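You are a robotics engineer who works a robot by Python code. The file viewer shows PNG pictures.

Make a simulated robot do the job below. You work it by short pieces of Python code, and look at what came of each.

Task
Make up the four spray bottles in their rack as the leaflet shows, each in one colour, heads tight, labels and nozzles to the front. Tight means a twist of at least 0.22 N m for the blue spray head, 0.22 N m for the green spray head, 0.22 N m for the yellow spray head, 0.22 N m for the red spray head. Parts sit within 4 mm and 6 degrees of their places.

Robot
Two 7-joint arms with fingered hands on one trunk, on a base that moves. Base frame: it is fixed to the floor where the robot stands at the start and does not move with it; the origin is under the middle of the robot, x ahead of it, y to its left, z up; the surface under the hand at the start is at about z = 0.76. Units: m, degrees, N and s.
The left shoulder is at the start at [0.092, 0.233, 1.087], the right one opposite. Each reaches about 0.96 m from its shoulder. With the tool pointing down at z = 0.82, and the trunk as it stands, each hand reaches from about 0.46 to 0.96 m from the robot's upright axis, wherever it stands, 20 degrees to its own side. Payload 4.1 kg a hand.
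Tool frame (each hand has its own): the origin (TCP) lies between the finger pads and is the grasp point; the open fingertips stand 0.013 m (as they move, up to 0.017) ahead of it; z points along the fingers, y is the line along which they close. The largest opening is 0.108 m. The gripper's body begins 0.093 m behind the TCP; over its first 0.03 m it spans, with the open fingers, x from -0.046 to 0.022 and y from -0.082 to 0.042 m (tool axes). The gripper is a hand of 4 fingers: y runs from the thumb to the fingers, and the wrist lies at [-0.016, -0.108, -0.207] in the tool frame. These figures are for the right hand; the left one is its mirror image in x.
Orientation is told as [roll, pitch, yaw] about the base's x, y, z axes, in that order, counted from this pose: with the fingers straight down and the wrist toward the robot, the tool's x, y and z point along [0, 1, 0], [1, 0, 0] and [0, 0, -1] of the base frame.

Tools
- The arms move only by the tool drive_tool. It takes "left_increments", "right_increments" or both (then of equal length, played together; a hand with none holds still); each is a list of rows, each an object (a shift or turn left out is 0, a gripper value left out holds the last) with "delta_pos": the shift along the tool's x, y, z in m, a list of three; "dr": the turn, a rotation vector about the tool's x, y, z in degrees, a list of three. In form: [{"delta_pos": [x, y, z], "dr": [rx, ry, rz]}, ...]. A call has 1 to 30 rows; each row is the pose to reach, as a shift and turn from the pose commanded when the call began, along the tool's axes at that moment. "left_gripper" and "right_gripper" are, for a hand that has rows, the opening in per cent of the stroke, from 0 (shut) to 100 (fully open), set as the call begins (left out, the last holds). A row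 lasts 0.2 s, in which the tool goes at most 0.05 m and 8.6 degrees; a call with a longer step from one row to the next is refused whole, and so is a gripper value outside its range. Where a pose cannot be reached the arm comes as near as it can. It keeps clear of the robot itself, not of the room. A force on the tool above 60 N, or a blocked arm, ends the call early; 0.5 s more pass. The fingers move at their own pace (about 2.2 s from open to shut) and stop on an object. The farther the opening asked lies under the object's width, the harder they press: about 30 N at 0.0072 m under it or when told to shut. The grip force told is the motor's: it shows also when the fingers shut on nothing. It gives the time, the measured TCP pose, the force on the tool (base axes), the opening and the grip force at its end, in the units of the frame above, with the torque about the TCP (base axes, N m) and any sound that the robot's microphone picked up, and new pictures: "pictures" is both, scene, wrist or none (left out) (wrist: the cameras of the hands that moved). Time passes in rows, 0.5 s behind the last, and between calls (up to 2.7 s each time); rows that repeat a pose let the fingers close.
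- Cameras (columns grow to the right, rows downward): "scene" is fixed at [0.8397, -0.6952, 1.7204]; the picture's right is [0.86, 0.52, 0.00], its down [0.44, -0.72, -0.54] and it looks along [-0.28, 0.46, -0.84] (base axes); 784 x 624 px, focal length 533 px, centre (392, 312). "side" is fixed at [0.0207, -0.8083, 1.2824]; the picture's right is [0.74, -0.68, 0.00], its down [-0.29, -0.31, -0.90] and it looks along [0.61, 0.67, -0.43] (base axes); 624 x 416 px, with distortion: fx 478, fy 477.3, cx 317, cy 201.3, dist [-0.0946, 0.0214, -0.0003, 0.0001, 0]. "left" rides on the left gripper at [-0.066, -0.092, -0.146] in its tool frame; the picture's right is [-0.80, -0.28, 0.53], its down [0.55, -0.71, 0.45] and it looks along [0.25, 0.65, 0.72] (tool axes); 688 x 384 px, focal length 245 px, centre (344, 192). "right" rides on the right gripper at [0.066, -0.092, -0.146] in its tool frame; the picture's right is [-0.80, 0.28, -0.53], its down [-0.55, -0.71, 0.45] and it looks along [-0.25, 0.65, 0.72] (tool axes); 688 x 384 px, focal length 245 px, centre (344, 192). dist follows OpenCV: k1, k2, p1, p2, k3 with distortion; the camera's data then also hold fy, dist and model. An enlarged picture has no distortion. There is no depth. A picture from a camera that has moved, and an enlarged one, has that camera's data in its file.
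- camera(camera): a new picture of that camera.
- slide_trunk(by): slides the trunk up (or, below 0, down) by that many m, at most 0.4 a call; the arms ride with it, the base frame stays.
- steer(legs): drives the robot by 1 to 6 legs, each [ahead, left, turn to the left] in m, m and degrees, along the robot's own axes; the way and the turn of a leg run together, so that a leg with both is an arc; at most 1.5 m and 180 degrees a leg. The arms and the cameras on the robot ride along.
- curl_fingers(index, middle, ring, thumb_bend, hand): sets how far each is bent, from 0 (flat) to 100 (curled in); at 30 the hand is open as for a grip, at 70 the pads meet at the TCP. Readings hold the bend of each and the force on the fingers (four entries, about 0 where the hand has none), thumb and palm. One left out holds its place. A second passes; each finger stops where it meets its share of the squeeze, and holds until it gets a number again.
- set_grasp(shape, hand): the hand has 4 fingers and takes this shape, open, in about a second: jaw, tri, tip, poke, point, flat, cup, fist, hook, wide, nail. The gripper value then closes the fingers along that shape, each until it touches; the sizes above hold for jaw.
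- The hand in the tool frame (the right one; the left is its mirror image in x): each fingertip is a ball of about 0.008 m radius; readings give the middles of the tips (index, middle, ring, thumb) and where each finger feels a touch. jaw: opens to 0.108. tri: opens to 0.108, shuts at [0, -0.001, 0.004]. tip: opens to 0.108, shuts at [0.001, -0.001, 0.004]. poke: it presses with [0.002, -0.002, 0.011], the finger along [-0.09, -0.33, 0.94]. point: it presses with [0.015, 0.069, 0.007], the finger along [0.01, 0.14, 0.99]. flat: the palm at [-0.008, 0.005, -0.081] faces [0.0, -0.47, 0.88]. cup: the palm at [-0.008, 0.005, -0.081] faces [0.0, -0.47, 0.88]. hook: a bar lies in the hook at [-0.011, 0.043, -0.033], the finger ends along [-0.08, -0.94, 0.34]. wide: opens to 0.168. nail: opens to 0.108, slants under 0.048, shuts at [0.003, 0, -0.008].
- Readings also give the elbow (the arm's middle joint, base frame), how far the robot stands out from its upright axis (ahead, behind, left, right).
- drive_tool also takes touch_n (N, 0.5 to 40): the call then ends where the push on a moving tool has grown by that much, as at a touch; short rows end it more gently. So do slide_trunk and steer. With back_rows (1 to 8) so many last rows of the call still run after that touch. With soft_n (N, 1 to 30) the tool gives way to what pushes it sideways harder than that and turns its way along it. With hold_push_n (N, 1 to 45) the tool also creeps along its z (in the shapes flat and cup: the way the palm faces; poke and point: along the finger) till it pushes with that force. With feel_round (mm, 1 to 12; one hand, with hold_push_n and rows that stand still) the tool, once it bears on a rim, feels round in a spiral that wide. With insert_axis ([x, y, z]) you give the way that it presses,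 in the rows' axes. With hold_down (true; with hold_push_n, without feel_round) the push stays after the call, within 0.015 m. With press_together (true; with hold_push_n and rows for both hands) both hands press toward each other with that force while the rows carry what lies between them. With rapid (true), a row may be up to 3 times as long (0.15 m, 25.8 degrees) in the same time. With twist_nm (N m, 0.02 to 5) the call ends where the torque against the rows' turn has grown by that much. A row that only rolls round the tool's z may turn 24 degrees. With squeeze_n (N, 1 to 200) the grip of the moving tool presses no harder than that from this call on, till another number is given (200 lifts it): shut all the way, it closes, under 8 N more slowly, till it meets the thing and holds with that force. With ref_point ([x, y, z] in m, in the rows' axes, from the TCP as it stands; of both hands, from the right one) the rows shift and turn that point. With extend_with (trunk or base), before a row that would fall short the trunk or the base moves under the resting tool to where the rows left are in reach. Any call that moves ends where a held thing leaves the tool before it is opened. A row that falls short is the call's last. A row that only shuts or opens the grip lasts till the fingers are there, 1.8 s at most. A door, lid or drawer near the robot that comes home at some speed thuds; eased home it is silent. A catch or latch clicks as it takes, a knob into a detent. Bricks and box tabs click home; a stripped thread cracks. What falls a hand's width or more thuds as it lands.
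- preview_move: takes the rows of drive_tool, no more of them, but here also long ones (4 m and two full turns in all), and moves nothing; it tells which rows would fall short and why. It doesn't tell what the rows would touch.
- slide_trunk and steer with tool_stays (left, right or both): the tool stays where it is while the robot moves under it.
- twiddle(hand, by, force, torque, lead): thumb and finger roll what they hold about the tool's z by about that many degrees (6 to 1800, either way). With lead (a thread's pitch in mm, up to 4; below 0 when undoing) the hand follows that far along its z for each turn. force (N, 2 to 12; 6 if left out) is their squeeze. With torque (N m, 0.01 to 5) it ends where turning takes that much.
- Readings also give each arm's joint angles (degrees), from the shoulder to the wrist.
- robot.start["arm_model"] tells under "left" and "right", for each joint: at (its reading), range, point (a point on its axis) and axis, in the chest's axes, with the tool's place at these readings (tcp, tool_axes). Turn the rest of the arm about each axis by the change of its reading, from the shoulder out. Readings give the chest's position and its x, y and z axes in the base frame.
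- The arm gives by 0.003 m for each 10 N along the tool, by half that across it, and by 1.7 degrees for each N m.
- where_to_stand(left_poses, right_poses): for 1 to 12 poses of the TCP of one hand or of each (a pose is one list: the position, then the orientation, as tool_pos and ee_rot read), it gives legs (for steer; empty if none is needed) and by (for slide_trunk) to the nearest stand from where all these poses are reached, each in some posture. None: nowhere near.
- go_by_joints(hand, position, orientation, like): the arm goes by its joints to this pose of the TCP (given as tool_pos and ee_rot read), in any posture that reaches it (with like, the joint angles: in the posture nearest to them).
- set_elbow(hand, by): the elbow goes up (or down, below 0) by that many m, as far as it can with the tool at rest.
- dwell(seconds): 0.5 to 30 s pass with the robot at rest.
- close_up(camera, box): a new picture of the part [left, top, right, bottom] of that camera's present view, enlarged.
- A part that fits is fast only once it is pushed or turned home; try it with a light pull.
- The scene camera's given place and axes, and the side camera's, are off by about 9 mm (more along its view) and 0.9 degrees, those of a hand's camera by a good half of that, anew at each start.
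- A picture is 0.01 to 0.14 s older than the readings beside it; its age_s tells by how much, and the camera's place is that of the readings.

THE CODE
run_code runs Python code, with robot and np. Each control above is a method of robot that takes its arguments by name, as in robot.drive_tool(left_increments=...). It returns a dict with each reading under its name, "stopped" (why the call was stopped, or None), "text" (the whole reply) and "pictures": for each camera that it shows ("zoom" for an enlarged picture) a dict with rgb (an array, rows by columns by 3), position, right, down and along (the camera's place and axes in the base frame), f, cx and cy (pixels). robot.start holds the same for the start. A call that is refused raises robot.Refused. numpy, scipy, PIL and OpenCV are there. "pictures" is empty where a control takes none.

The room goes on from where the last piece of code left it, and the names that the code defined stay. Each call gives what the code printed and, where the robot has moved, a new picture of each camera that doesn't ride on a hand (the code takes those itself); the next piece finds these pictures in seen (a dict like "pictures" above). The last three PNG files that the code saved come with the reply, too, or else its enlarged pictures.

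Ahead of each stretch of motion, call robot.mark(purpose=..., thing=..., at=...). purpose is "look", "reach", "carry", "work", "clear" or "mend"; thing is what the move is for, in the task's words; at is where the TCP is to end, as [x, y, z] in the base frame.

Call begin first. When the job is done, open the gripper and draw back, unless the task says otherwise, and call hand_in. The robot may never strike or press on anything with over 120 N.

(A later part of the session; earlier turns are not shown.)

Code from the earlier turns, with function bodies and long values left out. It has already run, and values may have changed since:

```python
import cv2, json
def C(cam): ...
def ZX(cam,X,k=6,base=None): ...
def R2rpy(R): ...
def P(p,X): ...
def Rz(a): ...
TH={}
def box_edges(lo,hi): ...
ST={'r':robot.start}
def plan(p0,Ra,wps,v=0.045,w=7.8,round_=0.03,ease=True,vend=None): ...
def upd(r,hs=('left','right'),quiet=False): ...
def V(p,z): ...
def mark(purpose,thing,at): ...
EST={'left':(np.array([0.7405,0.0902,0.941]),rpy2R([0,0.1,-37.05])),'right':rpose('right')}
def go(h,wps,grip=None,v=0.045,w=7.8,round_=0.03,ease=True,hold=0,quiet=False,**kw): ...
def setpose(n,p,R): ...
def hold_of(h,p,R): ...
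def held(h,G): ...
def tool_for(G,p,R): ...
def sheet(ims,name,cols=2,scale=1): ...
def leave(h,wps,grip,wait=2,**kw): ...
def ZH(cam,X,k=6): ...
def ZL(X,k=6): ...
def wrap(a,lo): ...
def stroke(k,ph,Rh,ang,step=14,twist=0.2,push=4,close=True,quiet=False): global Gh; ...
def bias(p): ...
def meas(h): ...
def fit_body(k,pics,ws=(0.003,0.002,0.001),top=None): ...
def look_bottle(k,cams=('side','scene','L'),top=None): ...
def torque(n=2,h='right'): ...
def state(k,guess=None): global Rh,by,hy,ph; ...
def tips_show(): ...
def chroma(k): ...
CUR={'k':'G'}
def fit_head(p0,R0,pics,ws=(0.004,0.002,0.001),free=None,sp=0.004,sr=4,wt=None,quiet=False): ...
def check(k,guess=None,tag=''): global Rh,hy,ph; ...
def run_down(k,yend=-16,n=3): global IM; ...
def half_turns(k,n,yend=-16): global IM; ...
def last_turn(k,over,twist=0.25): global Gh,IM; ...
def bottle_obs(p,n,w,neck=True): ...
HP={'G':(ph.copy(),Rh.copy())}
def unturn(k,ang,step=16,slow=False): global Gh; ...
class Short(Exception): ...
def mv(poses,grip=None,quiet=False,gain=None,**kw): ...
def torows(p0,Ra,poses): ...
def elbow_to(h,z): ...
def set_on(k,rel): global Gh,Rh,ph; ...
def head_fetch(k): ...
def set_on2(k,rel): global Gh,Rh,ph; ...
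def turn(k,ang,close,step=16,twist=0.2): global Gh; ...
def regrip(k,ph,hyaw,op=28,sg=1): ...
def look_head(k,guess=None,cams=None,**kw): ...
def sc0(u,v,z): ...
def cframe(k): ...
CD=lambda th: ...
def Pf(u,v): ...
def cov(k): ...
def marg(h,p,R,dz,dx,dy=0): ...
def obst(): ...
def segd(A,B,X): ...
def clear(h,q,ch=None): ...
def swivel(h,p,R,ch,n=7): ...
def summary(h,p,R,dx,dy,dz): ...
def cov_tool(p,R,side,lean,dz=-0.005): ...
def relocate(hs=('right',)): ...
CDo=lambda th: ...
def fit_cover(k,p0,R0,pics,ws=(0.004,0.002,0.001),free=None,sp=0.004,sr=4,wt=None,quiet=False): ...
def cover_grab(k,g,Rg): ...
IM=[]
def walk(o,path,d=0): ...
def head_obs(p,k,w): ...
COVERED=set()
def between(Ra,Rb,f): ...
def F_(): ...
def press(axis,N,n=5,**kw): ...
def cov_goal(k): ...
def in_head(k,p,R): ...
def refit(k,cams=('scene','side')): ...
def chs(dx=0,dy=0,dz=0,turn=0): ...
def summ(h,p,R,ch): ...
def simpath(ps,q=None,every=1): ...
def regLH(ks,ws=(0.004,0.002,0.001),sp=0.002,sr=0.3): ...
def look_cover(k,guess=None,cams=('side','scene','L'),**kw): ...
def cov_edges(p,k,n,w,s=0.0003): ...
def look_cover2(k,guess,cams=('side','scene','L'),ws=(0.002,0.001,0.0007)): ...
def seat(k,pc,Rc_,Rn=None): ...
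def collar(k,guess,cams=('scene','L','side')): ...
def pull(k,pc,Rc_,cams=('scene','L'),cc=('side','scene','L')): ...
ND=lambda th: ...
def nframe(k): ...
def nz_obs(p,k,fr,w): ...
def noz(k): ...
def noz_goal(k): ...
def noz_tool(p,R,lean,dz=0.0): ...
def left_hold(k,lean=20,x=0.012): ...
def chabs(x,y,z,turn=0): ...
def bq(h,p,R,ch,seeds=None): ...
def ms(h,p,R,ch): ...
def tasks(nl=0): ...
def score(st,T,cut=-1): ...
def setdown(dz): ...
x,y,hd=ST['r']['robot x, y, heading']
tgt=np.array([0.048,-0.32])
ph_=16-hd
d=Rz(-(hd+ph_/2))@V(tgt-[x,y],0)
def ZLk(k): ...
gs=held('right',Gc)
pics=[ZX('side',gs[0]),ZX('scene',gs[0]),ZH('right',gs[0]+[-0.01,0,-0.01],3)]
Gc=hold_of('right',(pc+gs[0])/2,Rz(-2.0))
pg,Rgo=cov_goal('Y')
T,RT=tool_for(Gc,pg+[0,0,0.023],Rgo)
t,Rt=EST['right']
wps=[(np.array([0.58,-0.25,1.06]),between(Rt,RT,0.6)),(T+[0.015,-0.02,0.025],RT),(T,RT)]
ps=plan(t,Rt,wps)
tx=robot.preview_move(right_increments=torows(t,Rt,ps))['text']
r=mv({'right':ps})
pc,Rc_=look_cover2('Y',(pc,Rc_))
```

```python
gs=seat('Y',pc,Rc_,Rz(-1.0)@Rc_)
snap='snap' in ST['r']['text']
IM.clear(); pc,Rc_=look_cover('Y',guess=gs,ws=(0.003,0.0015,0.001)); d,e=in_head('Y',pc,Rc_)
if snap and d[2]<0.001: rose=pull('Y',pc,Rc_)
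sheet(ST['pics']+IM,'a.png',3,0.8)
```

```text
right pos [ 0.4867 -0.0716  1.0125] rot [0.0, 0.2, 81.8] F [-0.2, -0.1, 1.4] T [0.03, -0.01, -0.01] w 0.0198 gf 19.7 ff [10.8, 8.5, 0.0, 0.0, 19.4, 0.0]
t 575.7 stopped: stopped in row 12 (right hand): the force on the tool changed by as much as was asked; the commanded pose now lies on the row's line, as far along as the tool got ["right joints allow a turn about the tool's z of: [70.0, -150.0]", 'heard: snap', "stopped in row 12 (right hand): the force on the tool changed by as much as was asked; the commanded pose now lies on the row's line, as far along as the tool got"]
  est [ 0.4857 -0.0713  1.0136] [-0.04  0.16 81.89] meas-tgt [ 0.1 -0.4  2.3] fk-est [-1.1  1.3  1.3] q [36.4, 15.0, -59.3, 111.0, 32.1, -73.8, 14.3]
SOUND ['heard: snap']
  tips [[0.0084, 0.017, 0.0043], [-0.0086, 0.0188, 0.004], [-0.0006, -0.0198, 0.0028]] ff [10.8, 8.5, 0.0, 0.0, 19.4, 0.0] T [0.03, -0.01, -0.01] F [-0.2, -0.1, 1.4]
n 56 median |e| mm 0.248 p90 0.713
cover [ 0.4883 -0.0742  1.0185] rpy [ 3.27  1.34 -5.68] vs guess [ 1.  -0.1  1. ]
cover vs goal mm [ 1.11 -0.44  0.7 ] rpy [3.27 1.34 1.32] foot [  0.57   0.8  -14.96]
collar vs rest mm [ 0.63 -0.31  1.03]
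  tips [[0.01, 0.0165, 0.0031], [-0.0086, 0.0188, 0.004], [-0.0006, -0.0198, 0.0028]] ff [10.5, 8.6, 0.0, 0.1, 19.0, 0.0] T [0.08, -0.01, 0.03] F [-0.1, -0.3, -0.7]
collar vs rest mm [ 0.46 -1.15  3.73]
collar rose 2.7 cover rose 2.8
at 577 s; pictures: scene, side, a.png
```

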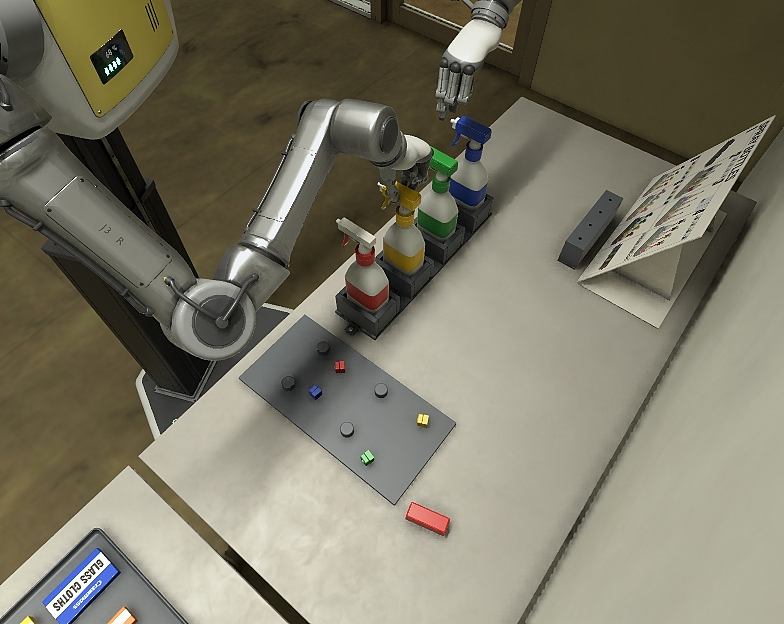

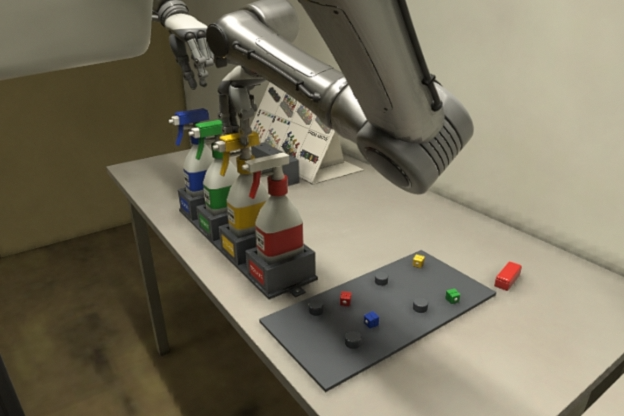

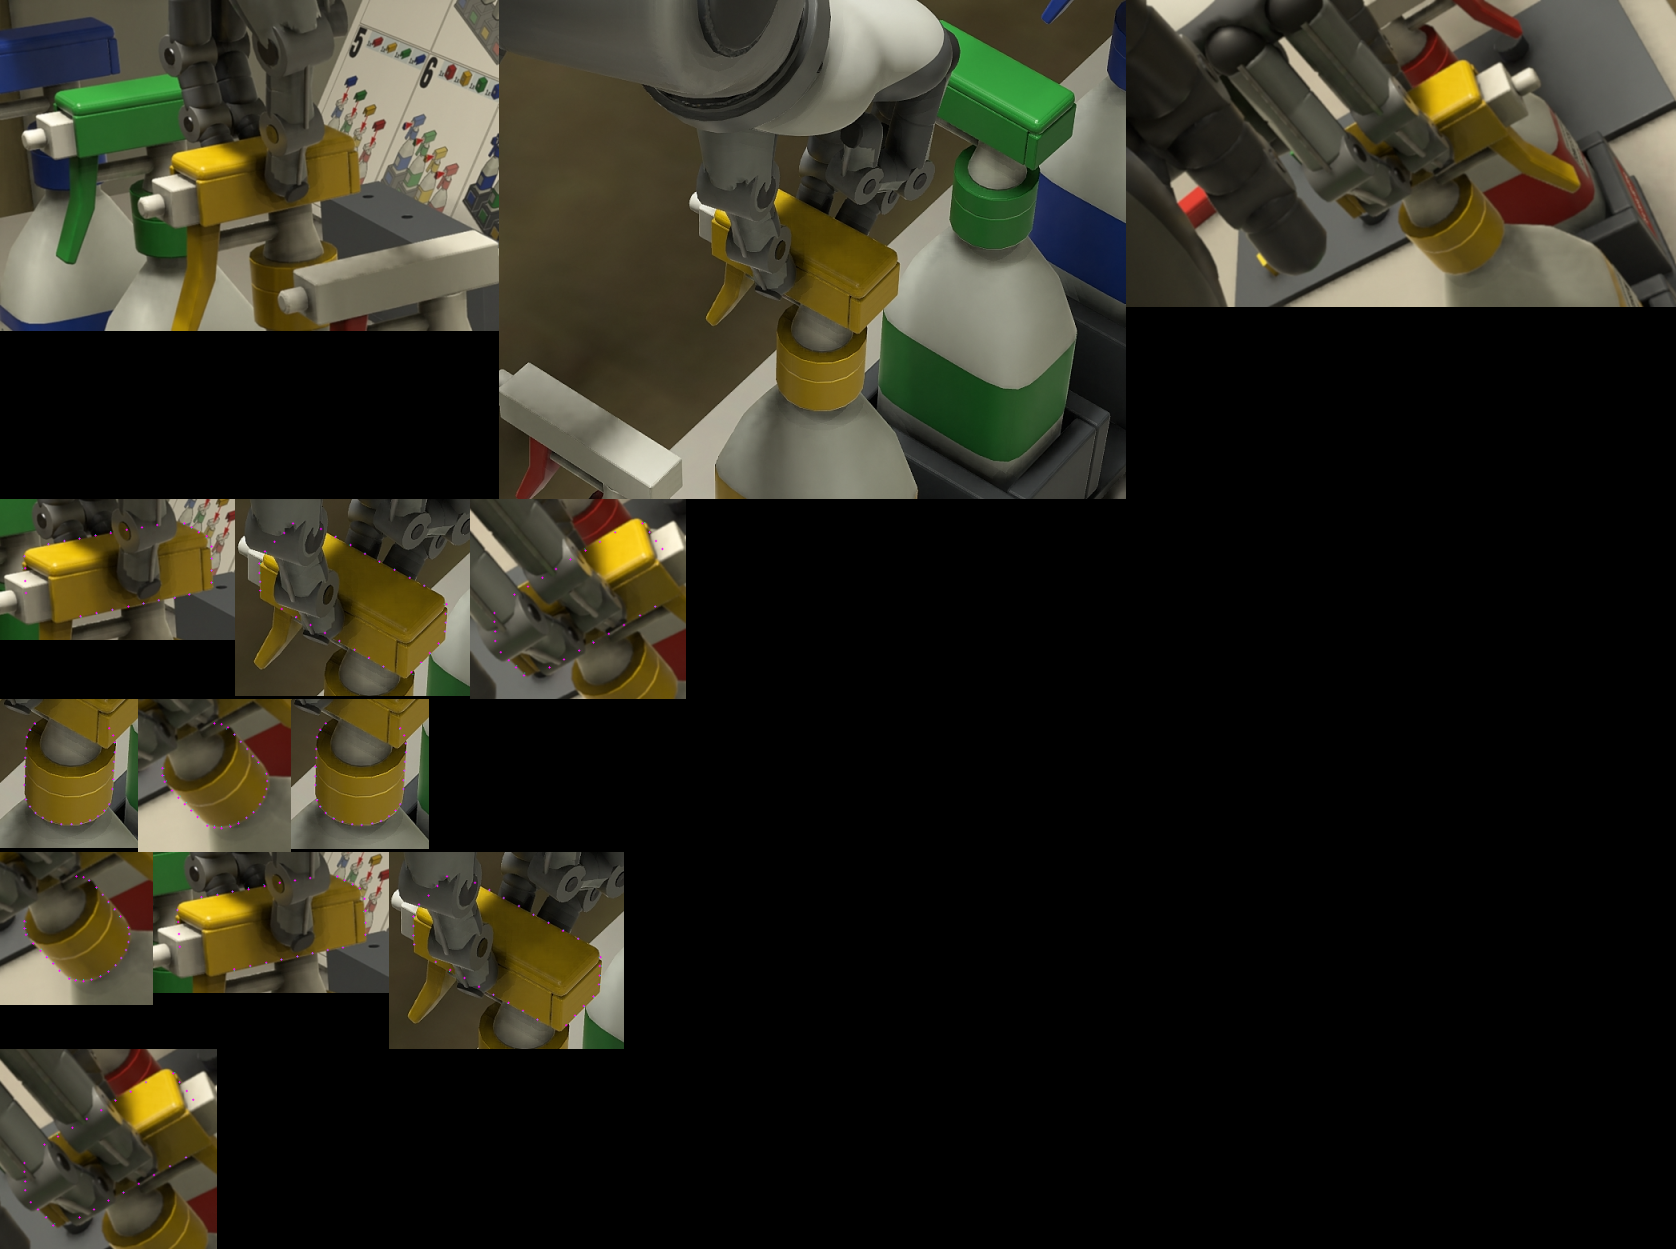

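```python
setdown(0.0036)
p,R=cov('R'); g,Rg=cov_tool(p+R@[-0.002,0,0],R,1,10,dz=-0.0045)
t,Rt=EST['right']
wps=[(t+[0,0,0.045],Rt),(np.array([0.62,-0.17,1.06]),between(Rt,Rg,0.22)),(g+[-0.03,0.04,0.13],between(Rt,Rg,0.9)),(g+[0,0,0.03],Rg)]
ps=plan(t,Rt,wps); simpath(ps+[(g,Rg)],every=3); tx=robot.preview_move(right_increments=torows(t,Rt,ps+[(g,Rg)]))['text']; print(len(ps),tx[:300])
mark('clear','yellow cover',wps[0][0])
r=leave('right',[wps[0]],38,wait=2,v=0.03)
assert tx.startswith('every')
mark('reach','red cover',g)
r=go('right',wps[1:])
print(r['right_elbow'],clear('right',np.array(r['right_joint angles'])))
IM.clear(); CUR['k']='R'
c=ZH('right',p+[0,0,-0.01],3)
pp,RRr=fit_cover('R',p,R,[c],free=['o_x','o_y','o_yaw'])
CUR['k']='Y'; pc,Rc_=look_cover('Y',guess=cov_goal('Y'),ws=(0.003,0.0015,0.001)); in_head('Y',pc,Rc_); collar('Y',HP['Y'],('scene','L'))
setpose('kY',pc,Rc_); COVERED.add('Y')
sheet([c]+ST['pics']+IM,'a.png',3,0.8)
```

```text
tips [[0.01, 0.0165, 0.0031], [-0.0086, 0.0188, 0.004], [-0.0006, -0.0198, 0.0028]] ff [10.4, 8.8, 0.0, 0.0, 19.2, 0.0] T [0.05, 0.04, 0.01] F [0.1, 0.2, 1.1]
[ 0.486 -0.071  1.033] [ 38.  15. -58. 113.  34. -76.  15.] 0.0 [ 0.44 -0.5   1.13] 0.119
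[ 0.55  -0.119  1.059] [ 35.  19. -51. 116.  28. -80.  25.] 0.0 [ 0.44 -0.53  1.13] 0.139
[ 0.624 -0.18   1.055] [ 31.  21. -44. 114.  18. -81.  36.] 0.0 [ 0.42 -0.56  1.12] 0.148
[ 0.654 -0.238  1.024] [ 24.  20. -40. 111.   3. -83.  49.] 0.0 [ 0.38 -0.57  1.09] 0.135
[ 0.683 -0.296  0.994] [ 19.  18. -36. 106.  -8. -85.  63.] 0.0 [ 0.36 -0.57  1.08] 0.132
[ 0.713 -0.354  0.964] [ 18.  15. -30.  97. -16. -88.  77.] 0.0 [ 0.34 -0.56  1.07] 0.143
[ 0.742 -0.412  0.933] [ 20.  12. -23.  86. -21. -90.  91.] 0.0 [ 0.35 -0.54  1.07] 0.158
[ 0.772 -0.468  0.886] [ 25.  10. -17.  68. -22. -89. 108.] 0.0 [ 0.38 -0.52  1.09] 0.186
[ 0.795 -0.499  0.809] [ 33.   9. -16.  39. -19. -78. 124.] 0.0 [ 0.42 -0.49  1.12] 0.193
[ 0.795 -0.499  0.779] [ 37.   8. -18.  27. -18. -70. 129.] 0.0 [ 0.44 -0.47  1.13] 0.186
25 every row is in reach
right fingertips at the last pose, as now bent (base frame): [[0.809, -0.515, 0.777], [0.79, -0.519, 0.773], [0.756, -0.5, 0.844], [0.793, -0.48, 0.776]]
right pos [ 0.4879 -0.071   1.0586] rot [0.0, 0.2, 81.8] F [-0.6, 0.5, 0.0] T [-0.04, -0.01, 0.03] w 0.0407 gf 0.1 ff [0.1, 0.0, 0.0, 0.0, 0.0, 0.0]
t 580.1 stopped: None ["right joints allow a turn about the tool's z of: [80.0, -210.0]"]
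  est [ 0.4859 -0.0714  1.0585] [-0.05  0.17 81.88] meas-tgt [ 1.3 -0.6 -0.4] fk-est [-0.9  0.3  0.7] q [39.6, 15.2, -57.0, 115.2, 34.9, -79.2, 16.7]
right pos [ 0.7969 -0.4984  0.8081] rot [10.0, -0.2, -82.6] F [-0.1, -0.1, 0.4] T [0.03, 0.03, 0.0] w 0.0407 gf 0.2 ff [0.0, 0.0, 0.0, 0.0, 0.1, 0.1]
t 586.1 stopped: None ["right joints allow a turn about the tool's z of: [20.0, -170.0]"]
  est [ 0.7959 -0.4988  0.8085] [  9.99  -0.11 -82.43] meas-tgt [ 1.4  0.4 -0.3] fk-est [-1.8 -0.8  3. ] q [33.0, 9.5, -17.1, 40.4, -18.3, -78.6, 125.0]
[0.4208, -0.4921, 1.1176] 0.19430833675812176
n 16 median |e| mm 0.045 p90 0.185
cover [ 0.7926 -0.498   0.7831] rpy [   0.      0.   -172.25] vs guess [-1.3  0.4  0. ]
n 72 median |e| mm 0.338 p90 0.721
cover [ 0.4881 -0.0754  1.0182] rpy [ 5.25 -0.28 -6.85] vs guess [ 0.8 -1.8  0.4]
cover vs goal mm [ 1.05 -1.73  0.44] rpy [ 5.25 -0.28  0.15] foot [  1.15   0.28 -15.17]
collar vs rest mm [ 0.73 -1.29  0.9 ]
at 586 s; pictures: scene, side, a.png
```

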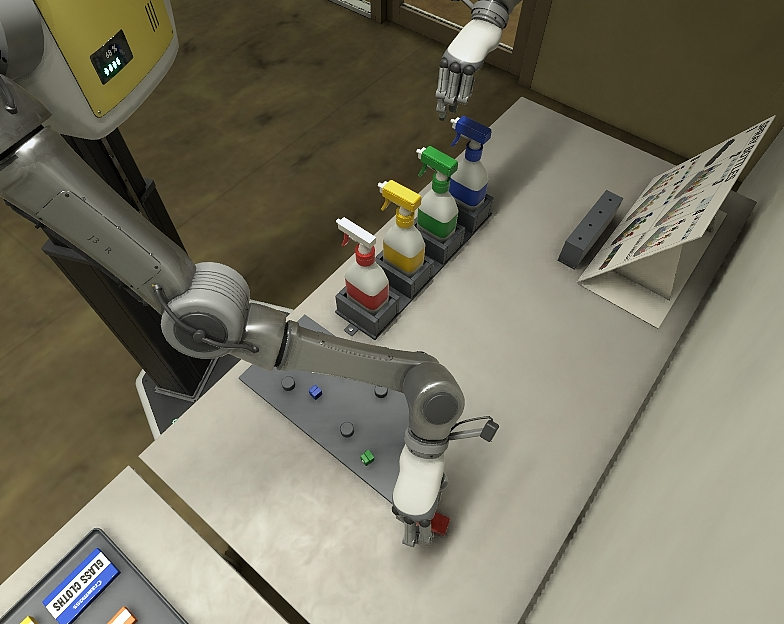

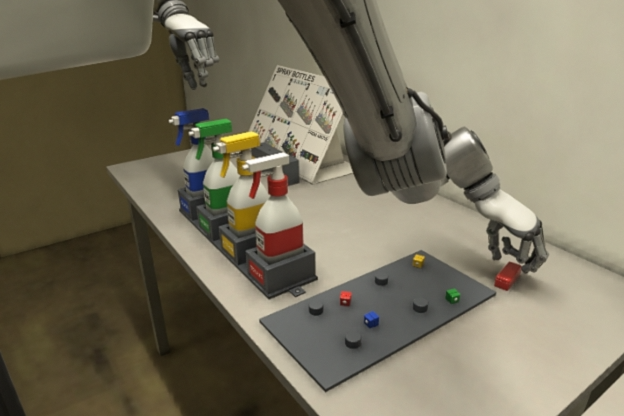

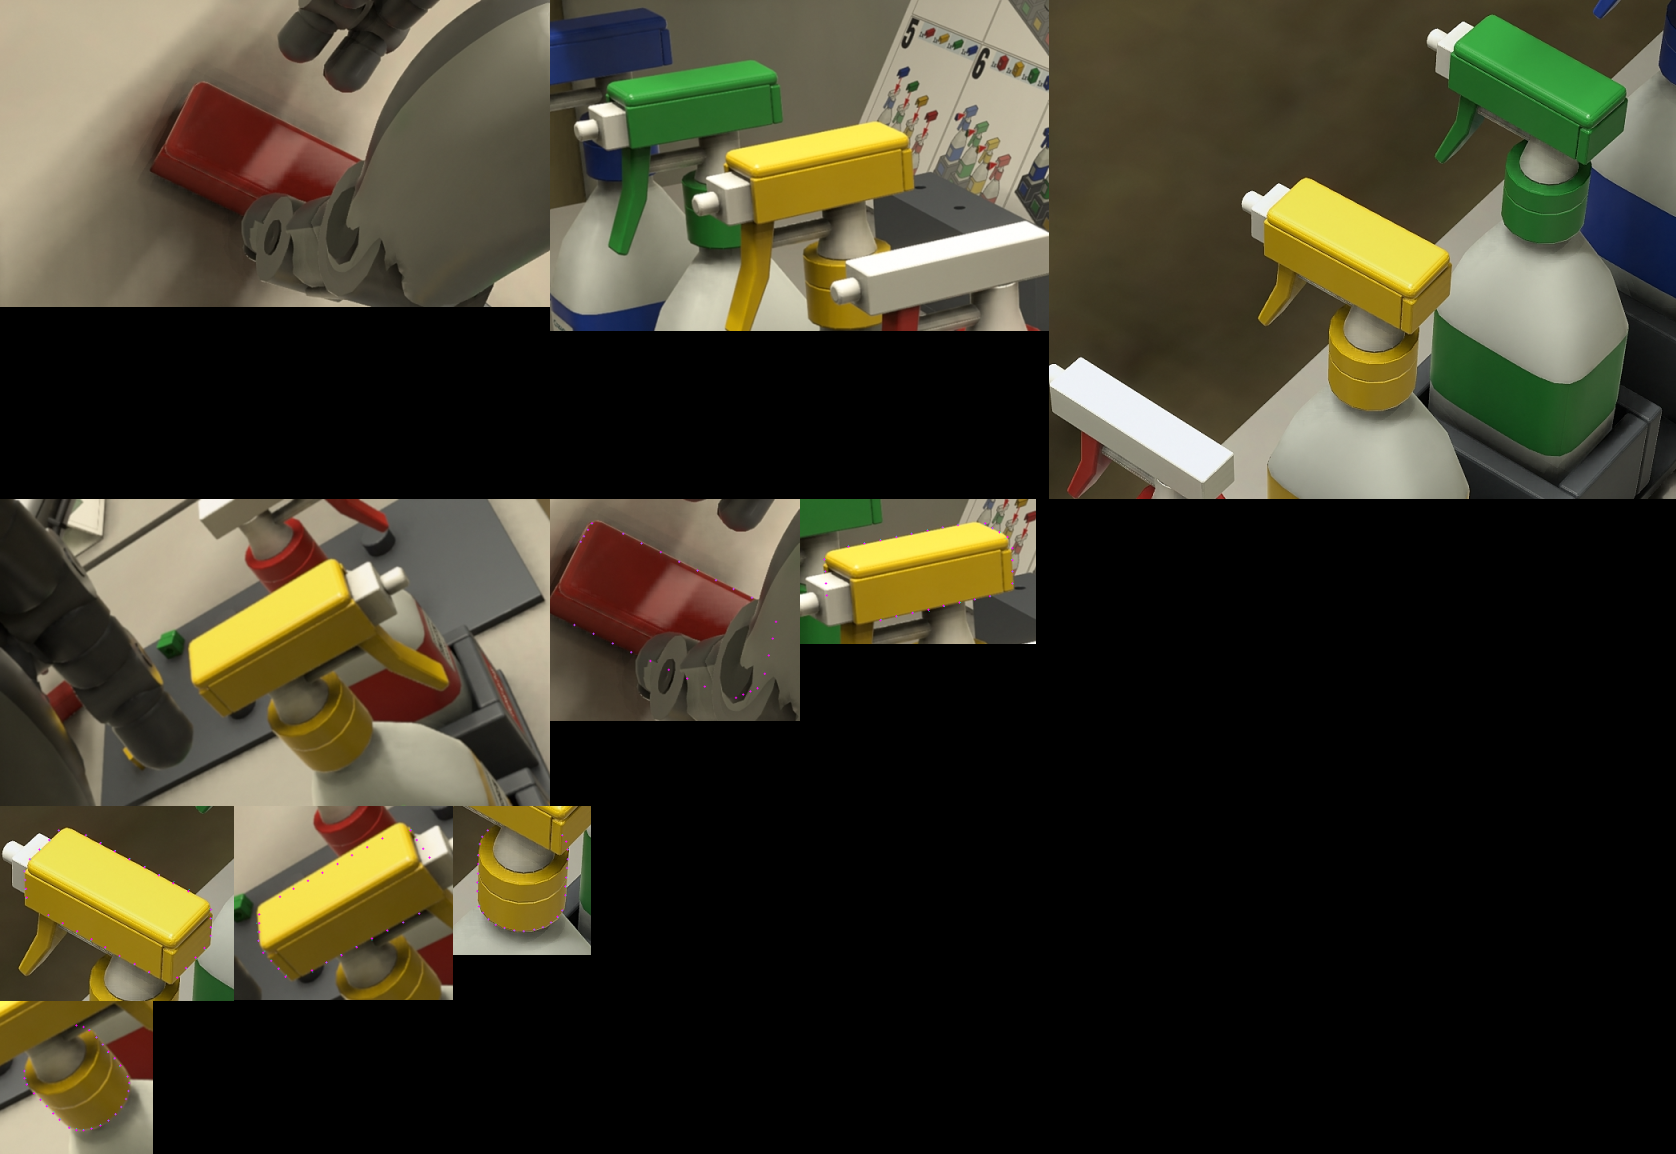

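```python
def draw_box(p,im,o,R,lo,hi,col,n=2):
    lo,hi=np.array(lo),np.array(hi)
    for ax,ot,ss in box_edges(lo,hi):
        A=lo.copy()
        for i,s in zip(ot,ss): A[i]=(lo,hi)[s][i]
        B=A.copy(); B[ax]=hi[ax]; U=P(p,o+np.array([A,B])@R.T)
        cv2.line(im,tuple((U[0]*16).astype(int)),tuple((U[1]*16).astype(int)),col,1,cv2.LINE_AA,4)
ims=[]
for k in 'YG':
    g_,Rg_=cov_goal(k)
    for q in (ZX('side',g_+[-0.015,0,-0.01],11),ZL(g_+[-0.0,0,-0.012],6.5)):
        im=q['rgb'].copy(); draw_box(q,im,g_,Rg_,(-0.035,-0.0129,-0.022),(0.035,0.0129,-0.004),(255,0,255)); ims+= [q['rgb'],im]
sheet(ims,'a.png',2,1)
```

```text
at 586 s; pictures: a.png
```

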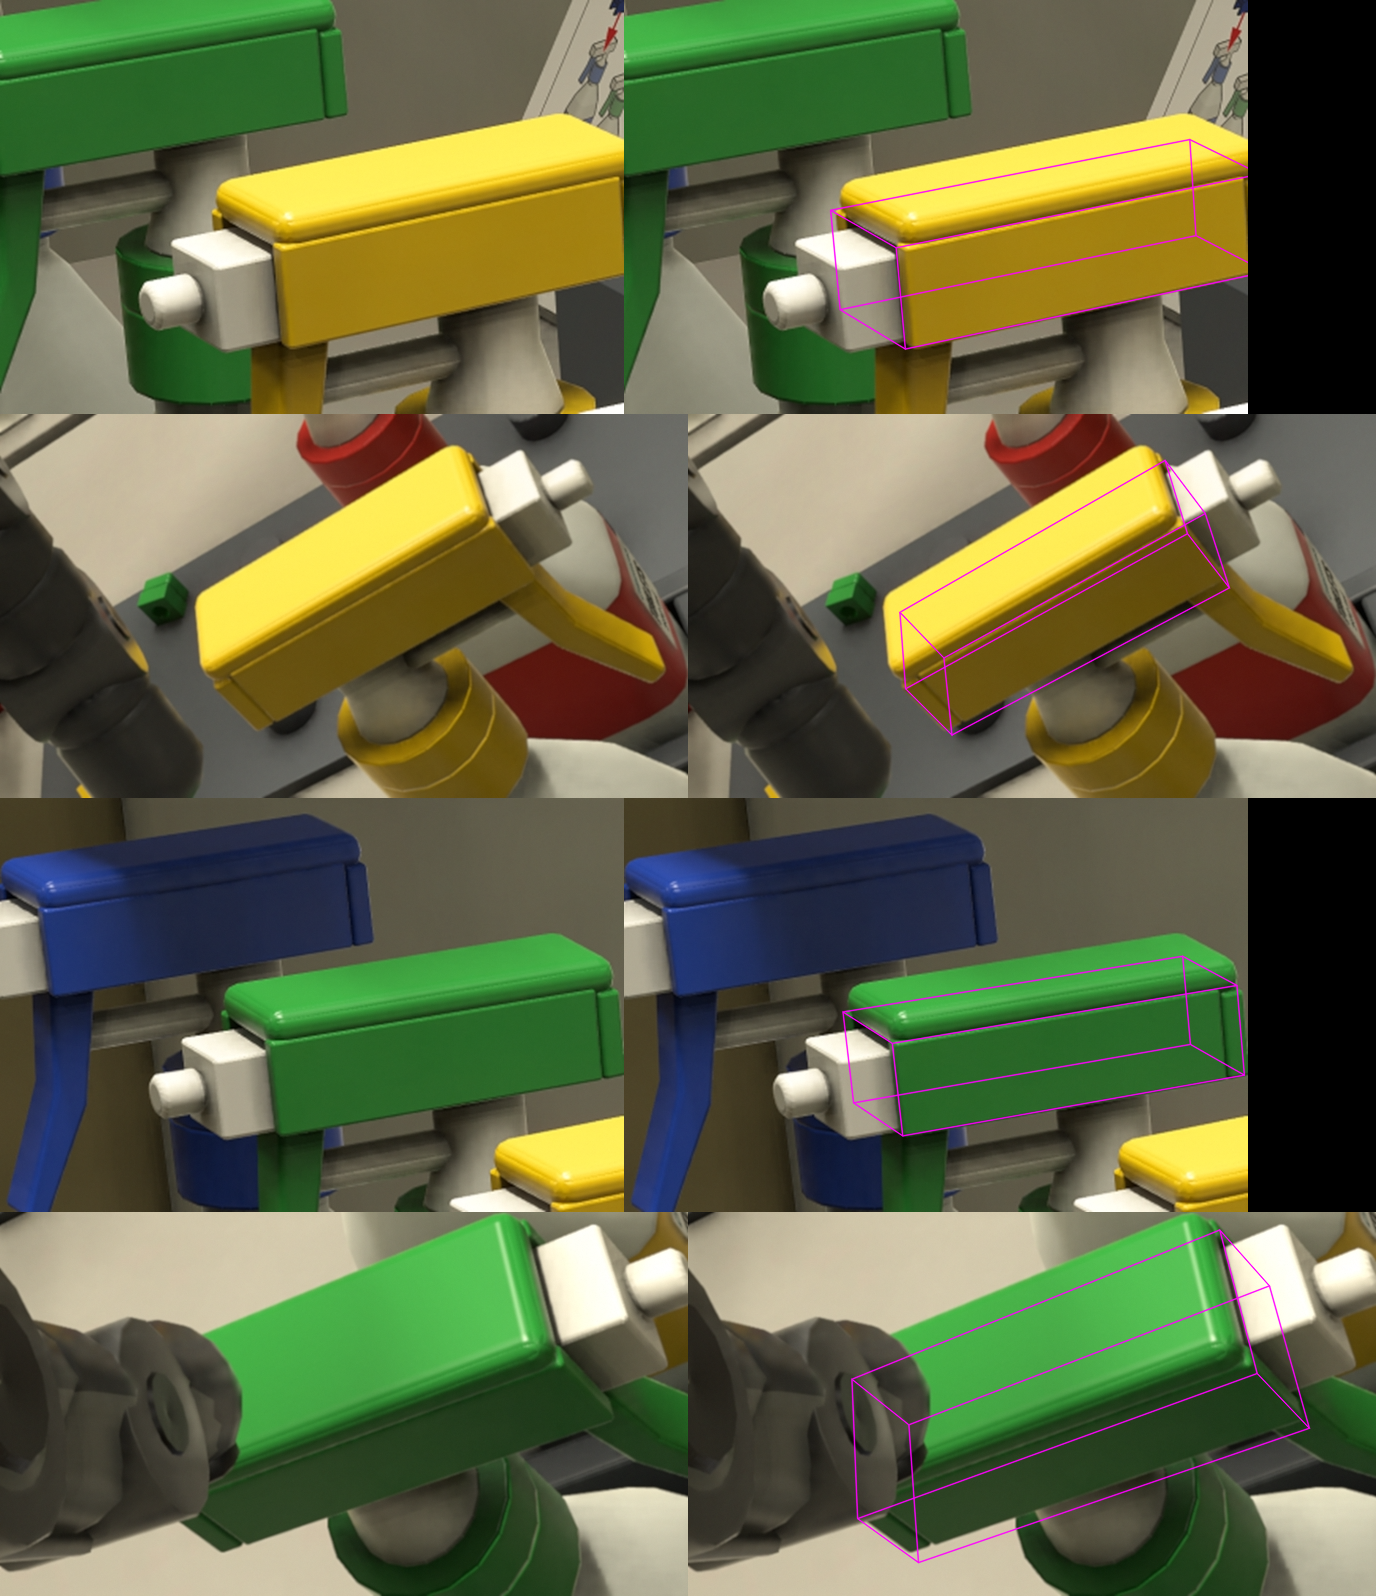

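```python
setpose('kY',*cov_goal('Y'))
pm=0.35*p+0.65*pp; g,_=cov_tool(pm+R@[-0.002,0,0],R,1,10,dz=-0.0045)
r=go('right',[(g,EST['right'][1])],v=0.02)
IM.clear(); CUR['k']='R'; pp,RRr=fit_cover('R',p,R,[ZX('side',p,6)],free=['o_x','o_y','o_yaw'])
assert np.linalg.norm(pp-p)<0.003
ok=cover_grab('R',g,Rg); print(ok)
a=ZX('scene',p,6); b=ZX('side',p,6); c=ZH('right',p+R@[-0.01,0,-0.01],3)
pp,RRr=fit_cover('R',p,R,[a,b],ws=(0.003,0.0015,0.001))
Gc=hold_of('right',pp,Rz(TH['o_yaw'])); print(Gc[0])
regLH('R',ws=(0.003,0.002,0.001),sp=0.001,sr=0.15)
sheet([a,b,c]+IM,'a.png',3,0.8)
pg,Rgo=cov_goal('R'); T,RT=tool_for(Gc,pg+[0,0,0.023],Rgo); print(T,R2rpy(RT))
t,Rt=EST['right']
wps=[(t+[0,0,0.05],Rt),(np.array([0.72,-0.40,0.99]),between(Rt,RT,0.35)),(np.array([0.56,-0.24,1.07]),between(Rt,RT,0.88)),(T+[0.005,-0.002,0.025],RT),(T,RT)]
ps=plan(t,Rt,wps); tx=robot.preview_move(right_increments=torows(t,Rt,ps))['text']; print(len(ps),tx[:200]); simpath(ps,every=2)
```

```text
right pos [ 0.795  -0.4997  0.7791] rot [10.0, -0.3, -82.6] F [0.2, 1.7, 0.8] T [-0.01, 0.01, -0.03] w 0.0407 gf 0.0 ff [0.0, 0.1, 0.0, 0.0, 0.0, 0.1]
t 588.0 stopped: None ["right joints allow a turn about the tool's z of: [10.0, -160.0]"]
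  est [ 0.7946 -0.4989  0.7786] [  9.98  -0.14 -82.45] meas-tgt [ 0.9 -1.1  0. ] fk-est [-2.2 -1.6  3.8] q [35.6, 8.4, -18.8, 30.1, -17.7, -71.9, 128.8]
n 20 median |e| mm 0.118 p90 0.322
cover [ 0.7939 -0.4986  0.7831] rpy [   0.      0.   -173.04] vs guess [ 0.1 -0.3  0. ]
  tips [[0.0093, 0.0159, 0.0049], [-0.0102, 0.017, 0.0038], [-0.0006, -0.0207, 0.0029]] ff [10.5, 8.2, 0.0, 0.1, 18.7, 0.0] T [-0.04, -0.02, -0.01] F [-0.3, -0.4, 0.7]
0.0182 [[0.0102, 0.0113, 0.005], [-0.0102, 0.0117, 0.0042], None, [-0.0004, -0.0157, 0.0033]]
True
n 31 median |e| mm 0.103 p90 0.527
cover [ 0.7942 -0.4975  0.7834] rpy [   0.21    0.19 -170.16] vs guess [0.3 0.9 0.3]
[ 0.0007 -0.0014 -0.0047]
n 36 median |e| mm 0.294 p90 0.663
L moved [ 0.24  0.53 -0.79] [-0.06  0.03  0.08]
[ 0.4723 -0.1909  1.0361] [ 9.9845 -0.1396 79.7827]
25 every row is in reach
right fingertips at the last pose, as now bent (base frame): [[0.464, -0.174, 1.033], [0.484, -0.177, 1.031], [0.507, -0.207, 1.096], [0.468, -0.213, 1.033]]
[ 0.795 -0.499  0.798] [ 34.   9. -18.  36. -18. -76. 126.] 0.0 [ 0.43 -0.48  1.12] 0.192
[ 0.783 -0.483  0.854] [ 27.  11. -17.  59. -19. -85. 114.] 0.0 [ 0.39 -0.52  1.09] 0.195
[ 0.763 -0.457  0.897] [ 21.  14. -20.  77. -18. -87. 100.] 0.0 [ 0.36 -0.55  1.08] 0.188
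[ 0.743 -0.431  0.94 ] [ 18.  17. -23.  91. -14. -88.  88.] 0.0 [ 0.35 -0.57  1.07] 0.191
[ 0.723 -0.405  0.982] [ 17.  20. -25. 102.  -8. -89.  77.] 0.0 [ 0.35 -0.6   1.08] 0.204
[ 0.697 -0.377  1.001] [ 16.  23. -28. 110.  -1. -87.  68.] 0.0 [ 0.35 -0.62  1.08] 0.201
[ 0.669 -0.349  1.015] [ 16.  27. -30. 116.   6. -84.  59.] 0.0 [ 0.35 -0.64  1.09] 0.197
[ 0.641 -0.321  1.029] [ 17.  30. -33. 121.  15. -82.  50.] 0.0 [ 0.36 -0.65  1.1 ] 0.195
[ 0.613 -0.293  1.043] [ 19.  32. -35. 124.  24. -80.  42.] 0.0 [ 0.38 -0.66  1.11] 0.192
[ 0.585 -0.265  1.057] [ 23.  34. -37. 126.  34. -78.  33.] 0.0 [ 0.4  -0.66  1.13] 0.189
[ 0.552 -0.236  1.068] [ 27.  34. -40. 127.  44. -78.  24.] 0.0 [ 0.42 -0.65  1.14] 0.181
[ 0.491 -0.201  1.061] [ 29.  31. -46. 129.  48. -78.  17.] 0.0 [ 0.43 -0.62  1.14] 0.153
[ 0.472 -0.191  1.036] [ 28.  30. -49. 127.  46. -75.  14.] 0.0 [ 0.42 -0.62  1.13] 0.126
at 590 s; pictures: scene, side, a.png
```

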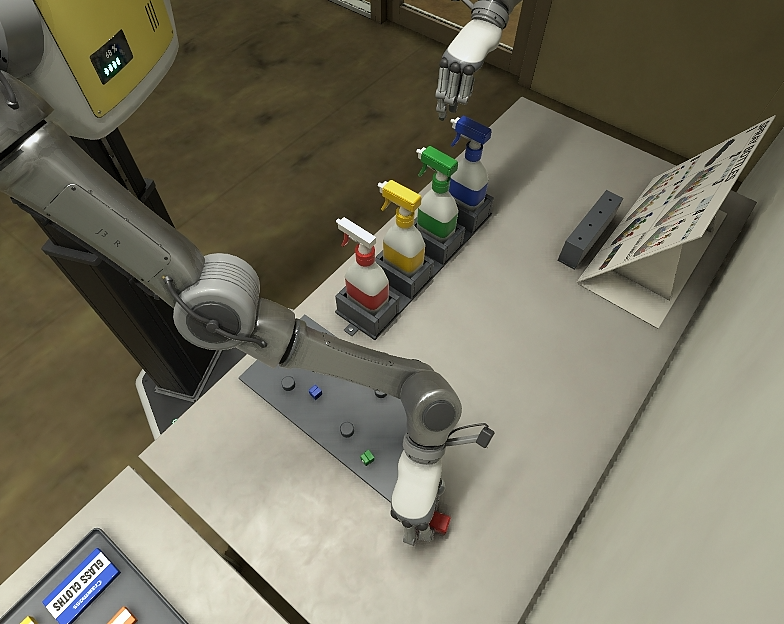

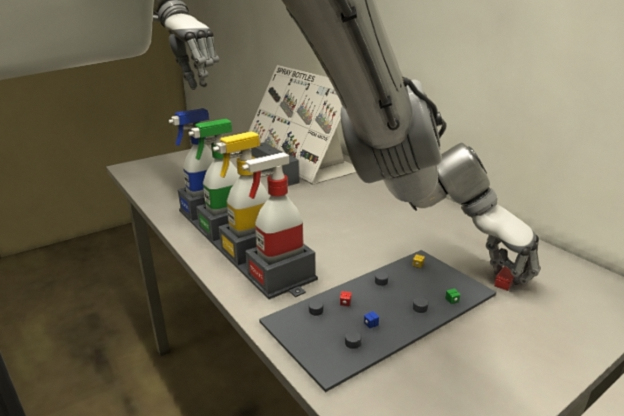

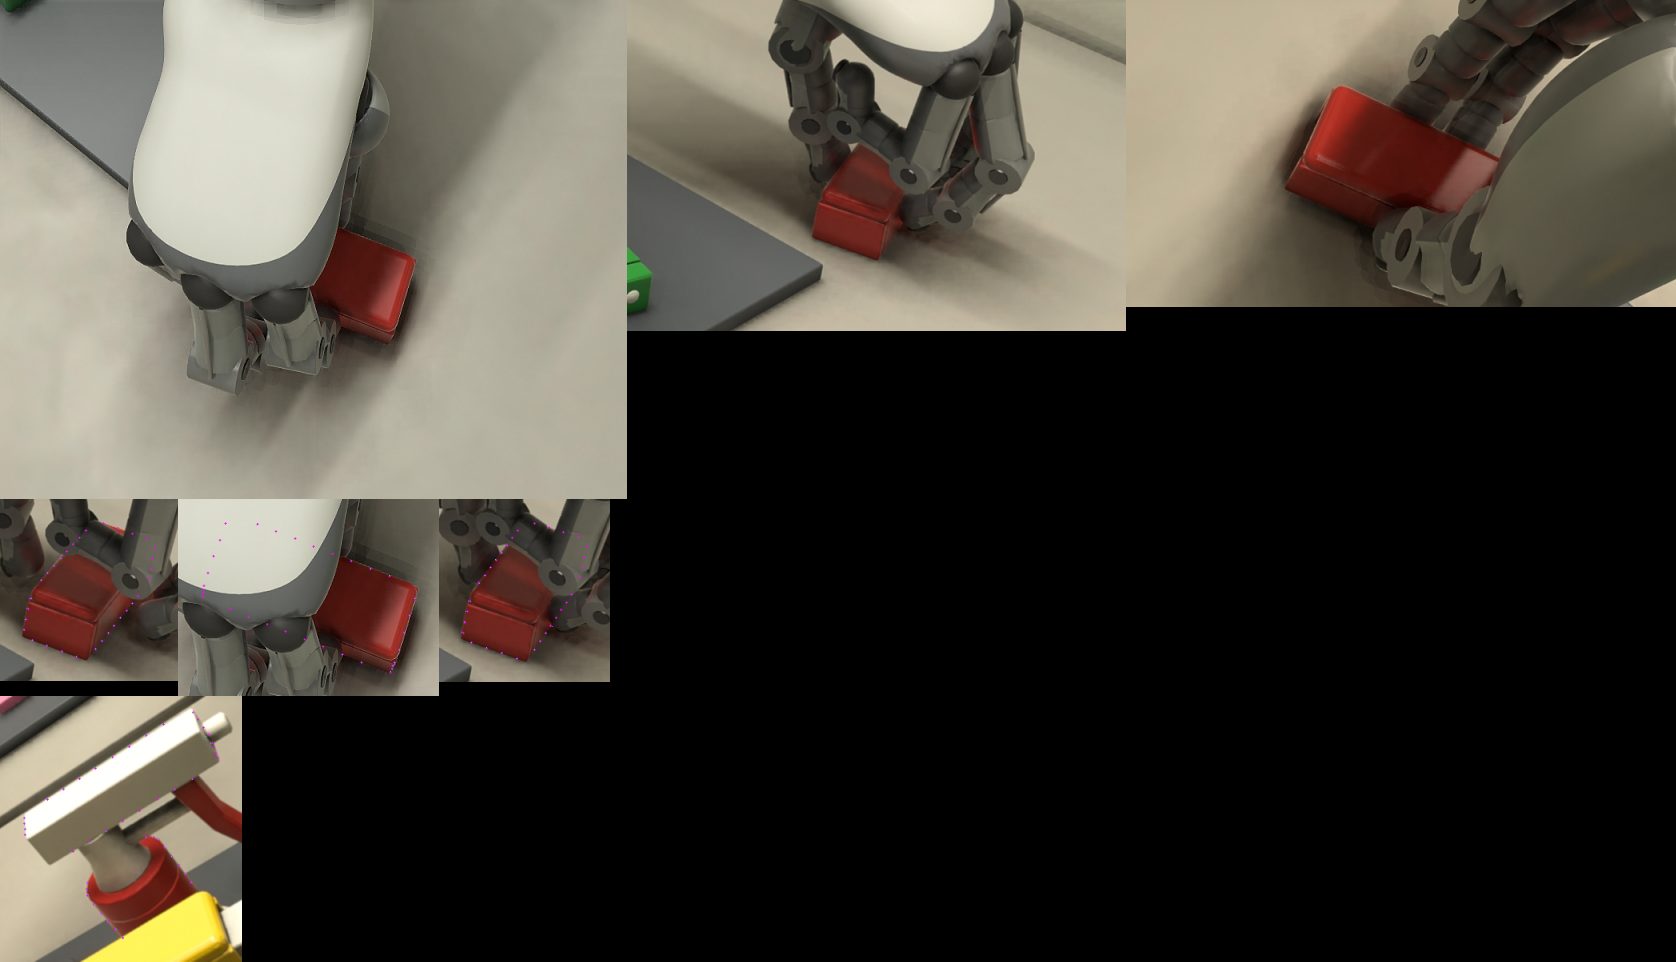

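```python
mark('carry','red cover',tool_for(Gc,pg,Rgo)[0])
r=mv({'right':ps}); tips_show()
IM.clear(); pc,Rc_=look_cover('R',cams=('side','scene')); IM.clear(); pc,Rc_=look_cover2('R',(pc,Rc_),cams=('side','scene'))
sheet(ST['pics'][:2]+IM,'a.png',3,0.9)
```

```text
right pos [ 0.4699 -0.1917  1.0366] rot [10.0, -0.4, 79.8] F [-0.1, 0.2, 0.9] T [0.0, 0.02, 0.02] w 0.0187 gf 19.6 ff [10.9, 8.4, 0.0, 0.0, 19.4, 0.0]
t 596.0 stopped: None ["right joints allow a turn about the tool's z of: [70.0, -210.0]"]
  est [ 0.4714 -0.1917  1.0364] [ 9.97 -0.28 79.84] meas-tgt [-2.1 -1.6  0.7] fk-est [-2.5 -1.4  1.4] q [27.4, 30.3, -49.7, 128.4, 45.9, -75.4, 14.5]
  tips [[0.0093, 0.0159, 0.0049], [-0.0102, 0.017, 0.0038], [-0.0006, -0.0207, 0.0029]] ff [10.9, 8.4, 0.0, 0.0, 19.4, 0.0] T [0.0, 0.02, 0.02] F [-0.1, 0.2, 0.9]
n 42 median |e| mm 0.192 p90 0.379
cover [ 0.4705 -0.1961  1.0412] rpy [ 3.06 -0.1  -7.64] vs guess [-0.8 -3.   0. ]
n 54 median |e| mm 0.140 p90 0.334
R2 [-1.1  0.9  0.7] [-0.04 -0.04  0.01]
cover vs goal mm [-1.14 -3.81 23.35] rpy [ 2.91 -0.01  0.46] foot [-1.15 -2.7   7.68]
at 596 s; pictures: scene, side, a.png
```

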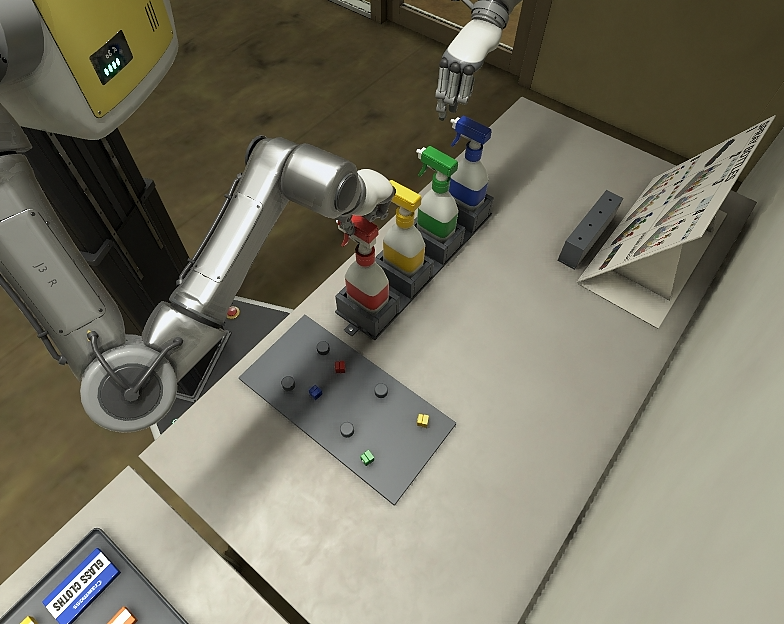

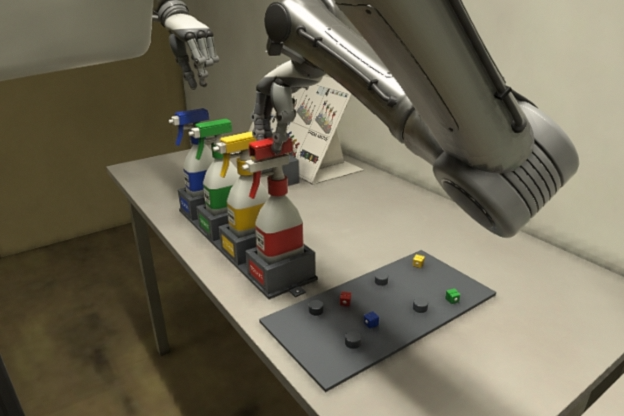

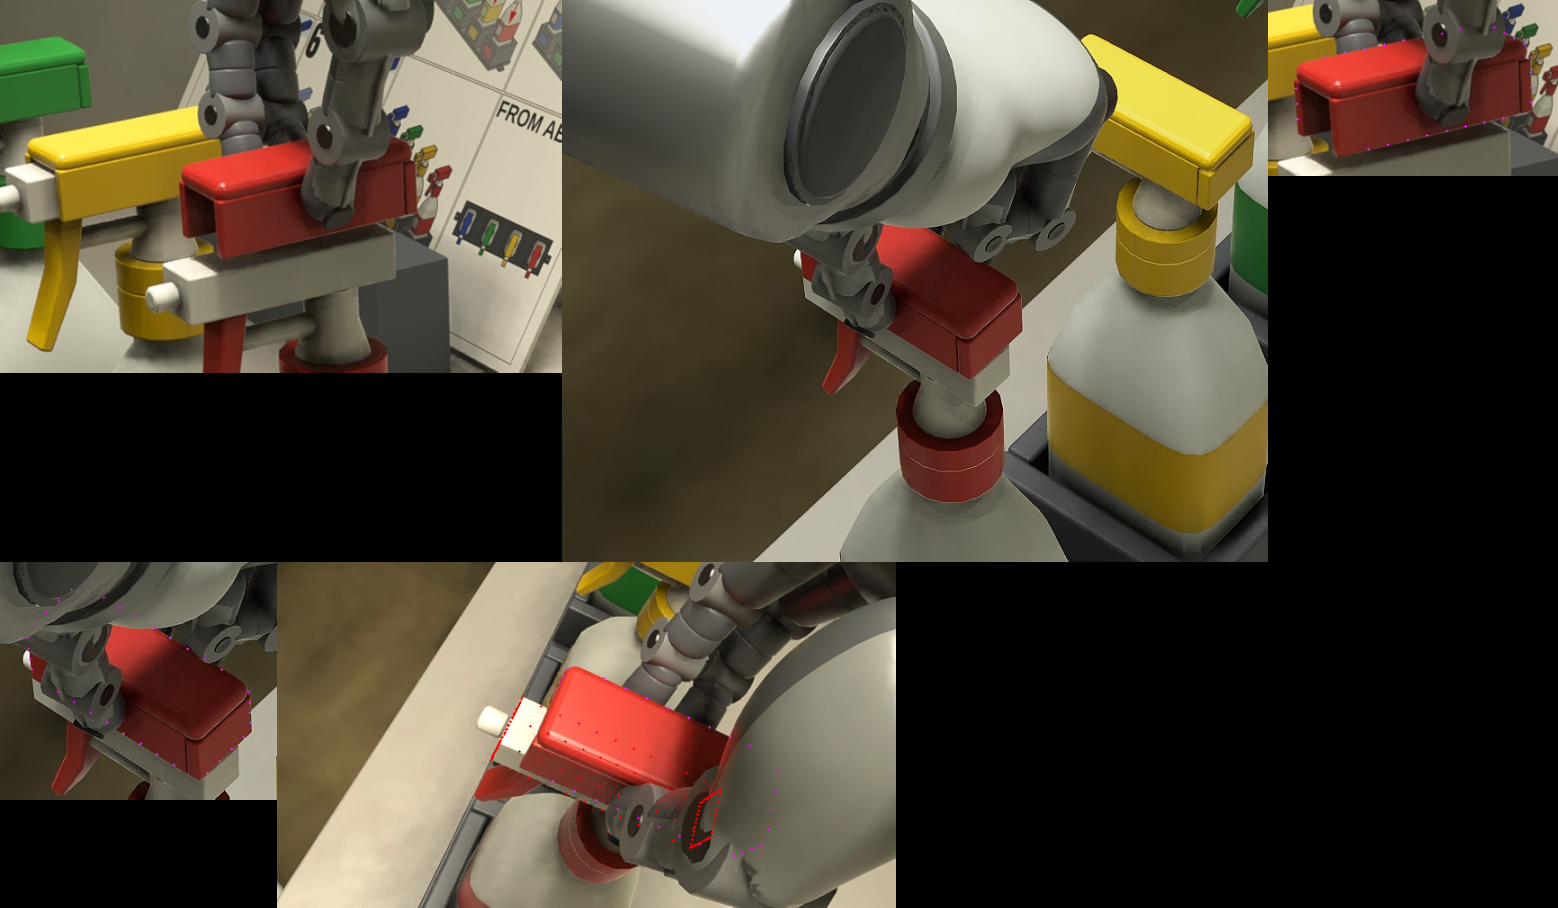

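```python
gs=seat('R',pc+Rgo@[0,0.0003,0],Rc_)
snap='snap' in ST['r']['text']
IM.clear(); pc,Rc_=look_cover('R',guess=gs,cams=('side','scene'),ws=(0.003,0.0015,0.001)); d,e=in_head('R',pc,Rc_)
if snap and d[2]<0.001: rose=pull('R',pc,Rc_,cams=('scene','side'),cc=('side','scene'))
sheet(ST['pics']+IM,'a.png',3,0.8)
```

```text
right pos [ 0.4739 -0.191   1.0138] rot [10.0, -0.5, 79.9] F [-0.5, 0.0, 1.5] T [0.01, 0.02, -0.03] w 0.0188 gf 19.8 ff [11.4, 8.3, 0.1, 0.1, 19.7, 0.0]
t 599.1 stopped: stopped in row 12 (right hand): the force on the tool changed by as much as was asked; the commanded pose now lies on the row's line, as far along as the tool got ["right joints allow a turn about the tool's z of: [80.0, -210.0]", 'heard: snap', "stopped in row 12 (right hand): the force on the tool changed by as much as was asked; the commanded pose now lies on the row's line, as far along as the tool got"]
  est [ 0.4745 -0.1889  1.0137] [ 9.99 -0.46 79.91] meas-tgt [ 1.1 -1.6  4.6] fk-est [-2.4 -0.5  1.2] q [26.3, 29.7, -50.9, 125.3, 44.7, -72.7, 12.3]
SOUND ['heard: snap']
  tips [[0.0093, 0.0159, 0.0049], [-0.0102, 0.017, 0.0038], [-0.0006, -0.0207, 0.0029]] ff [11.4, 8.3, 0.1, 0.1, 19.7, 0.0] T [0.01, 0.02, -0.03] F [-0.5, 0.0, 1.5]
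n 38 median |e| mm 0.190 p90 0.359
cover [ 0.4739 -0.1934  1.0184] rpy [ 3.47  0.74 -7.29] vs guess [ 0.2 -0.5 -0.1]
cover vs goal mm [ 1.83 -0.78  0.57] rpy [3.47 0.74 0.63] foot [  1.53   0.55 -15.09]
collar vs rest mm [1.03 0.09 0.02]
  tips [[0.0093, 0.0159, 0.0049], [-0.0102, 0.017, 0.0038], [-0.0006, -0.0207, 0.0029]] ff [11.2, 8.2, 0.1, 0.0, 19.3, 0.1] T [0.0, -0.03, -0.01] F [1.2, -0.7, -0.4]
collar vs rest mm [0.62 0.12 2.27]
collar rose 2.3 cover rose 2.3
at 600 s; pictures: scene, side, a.png
```

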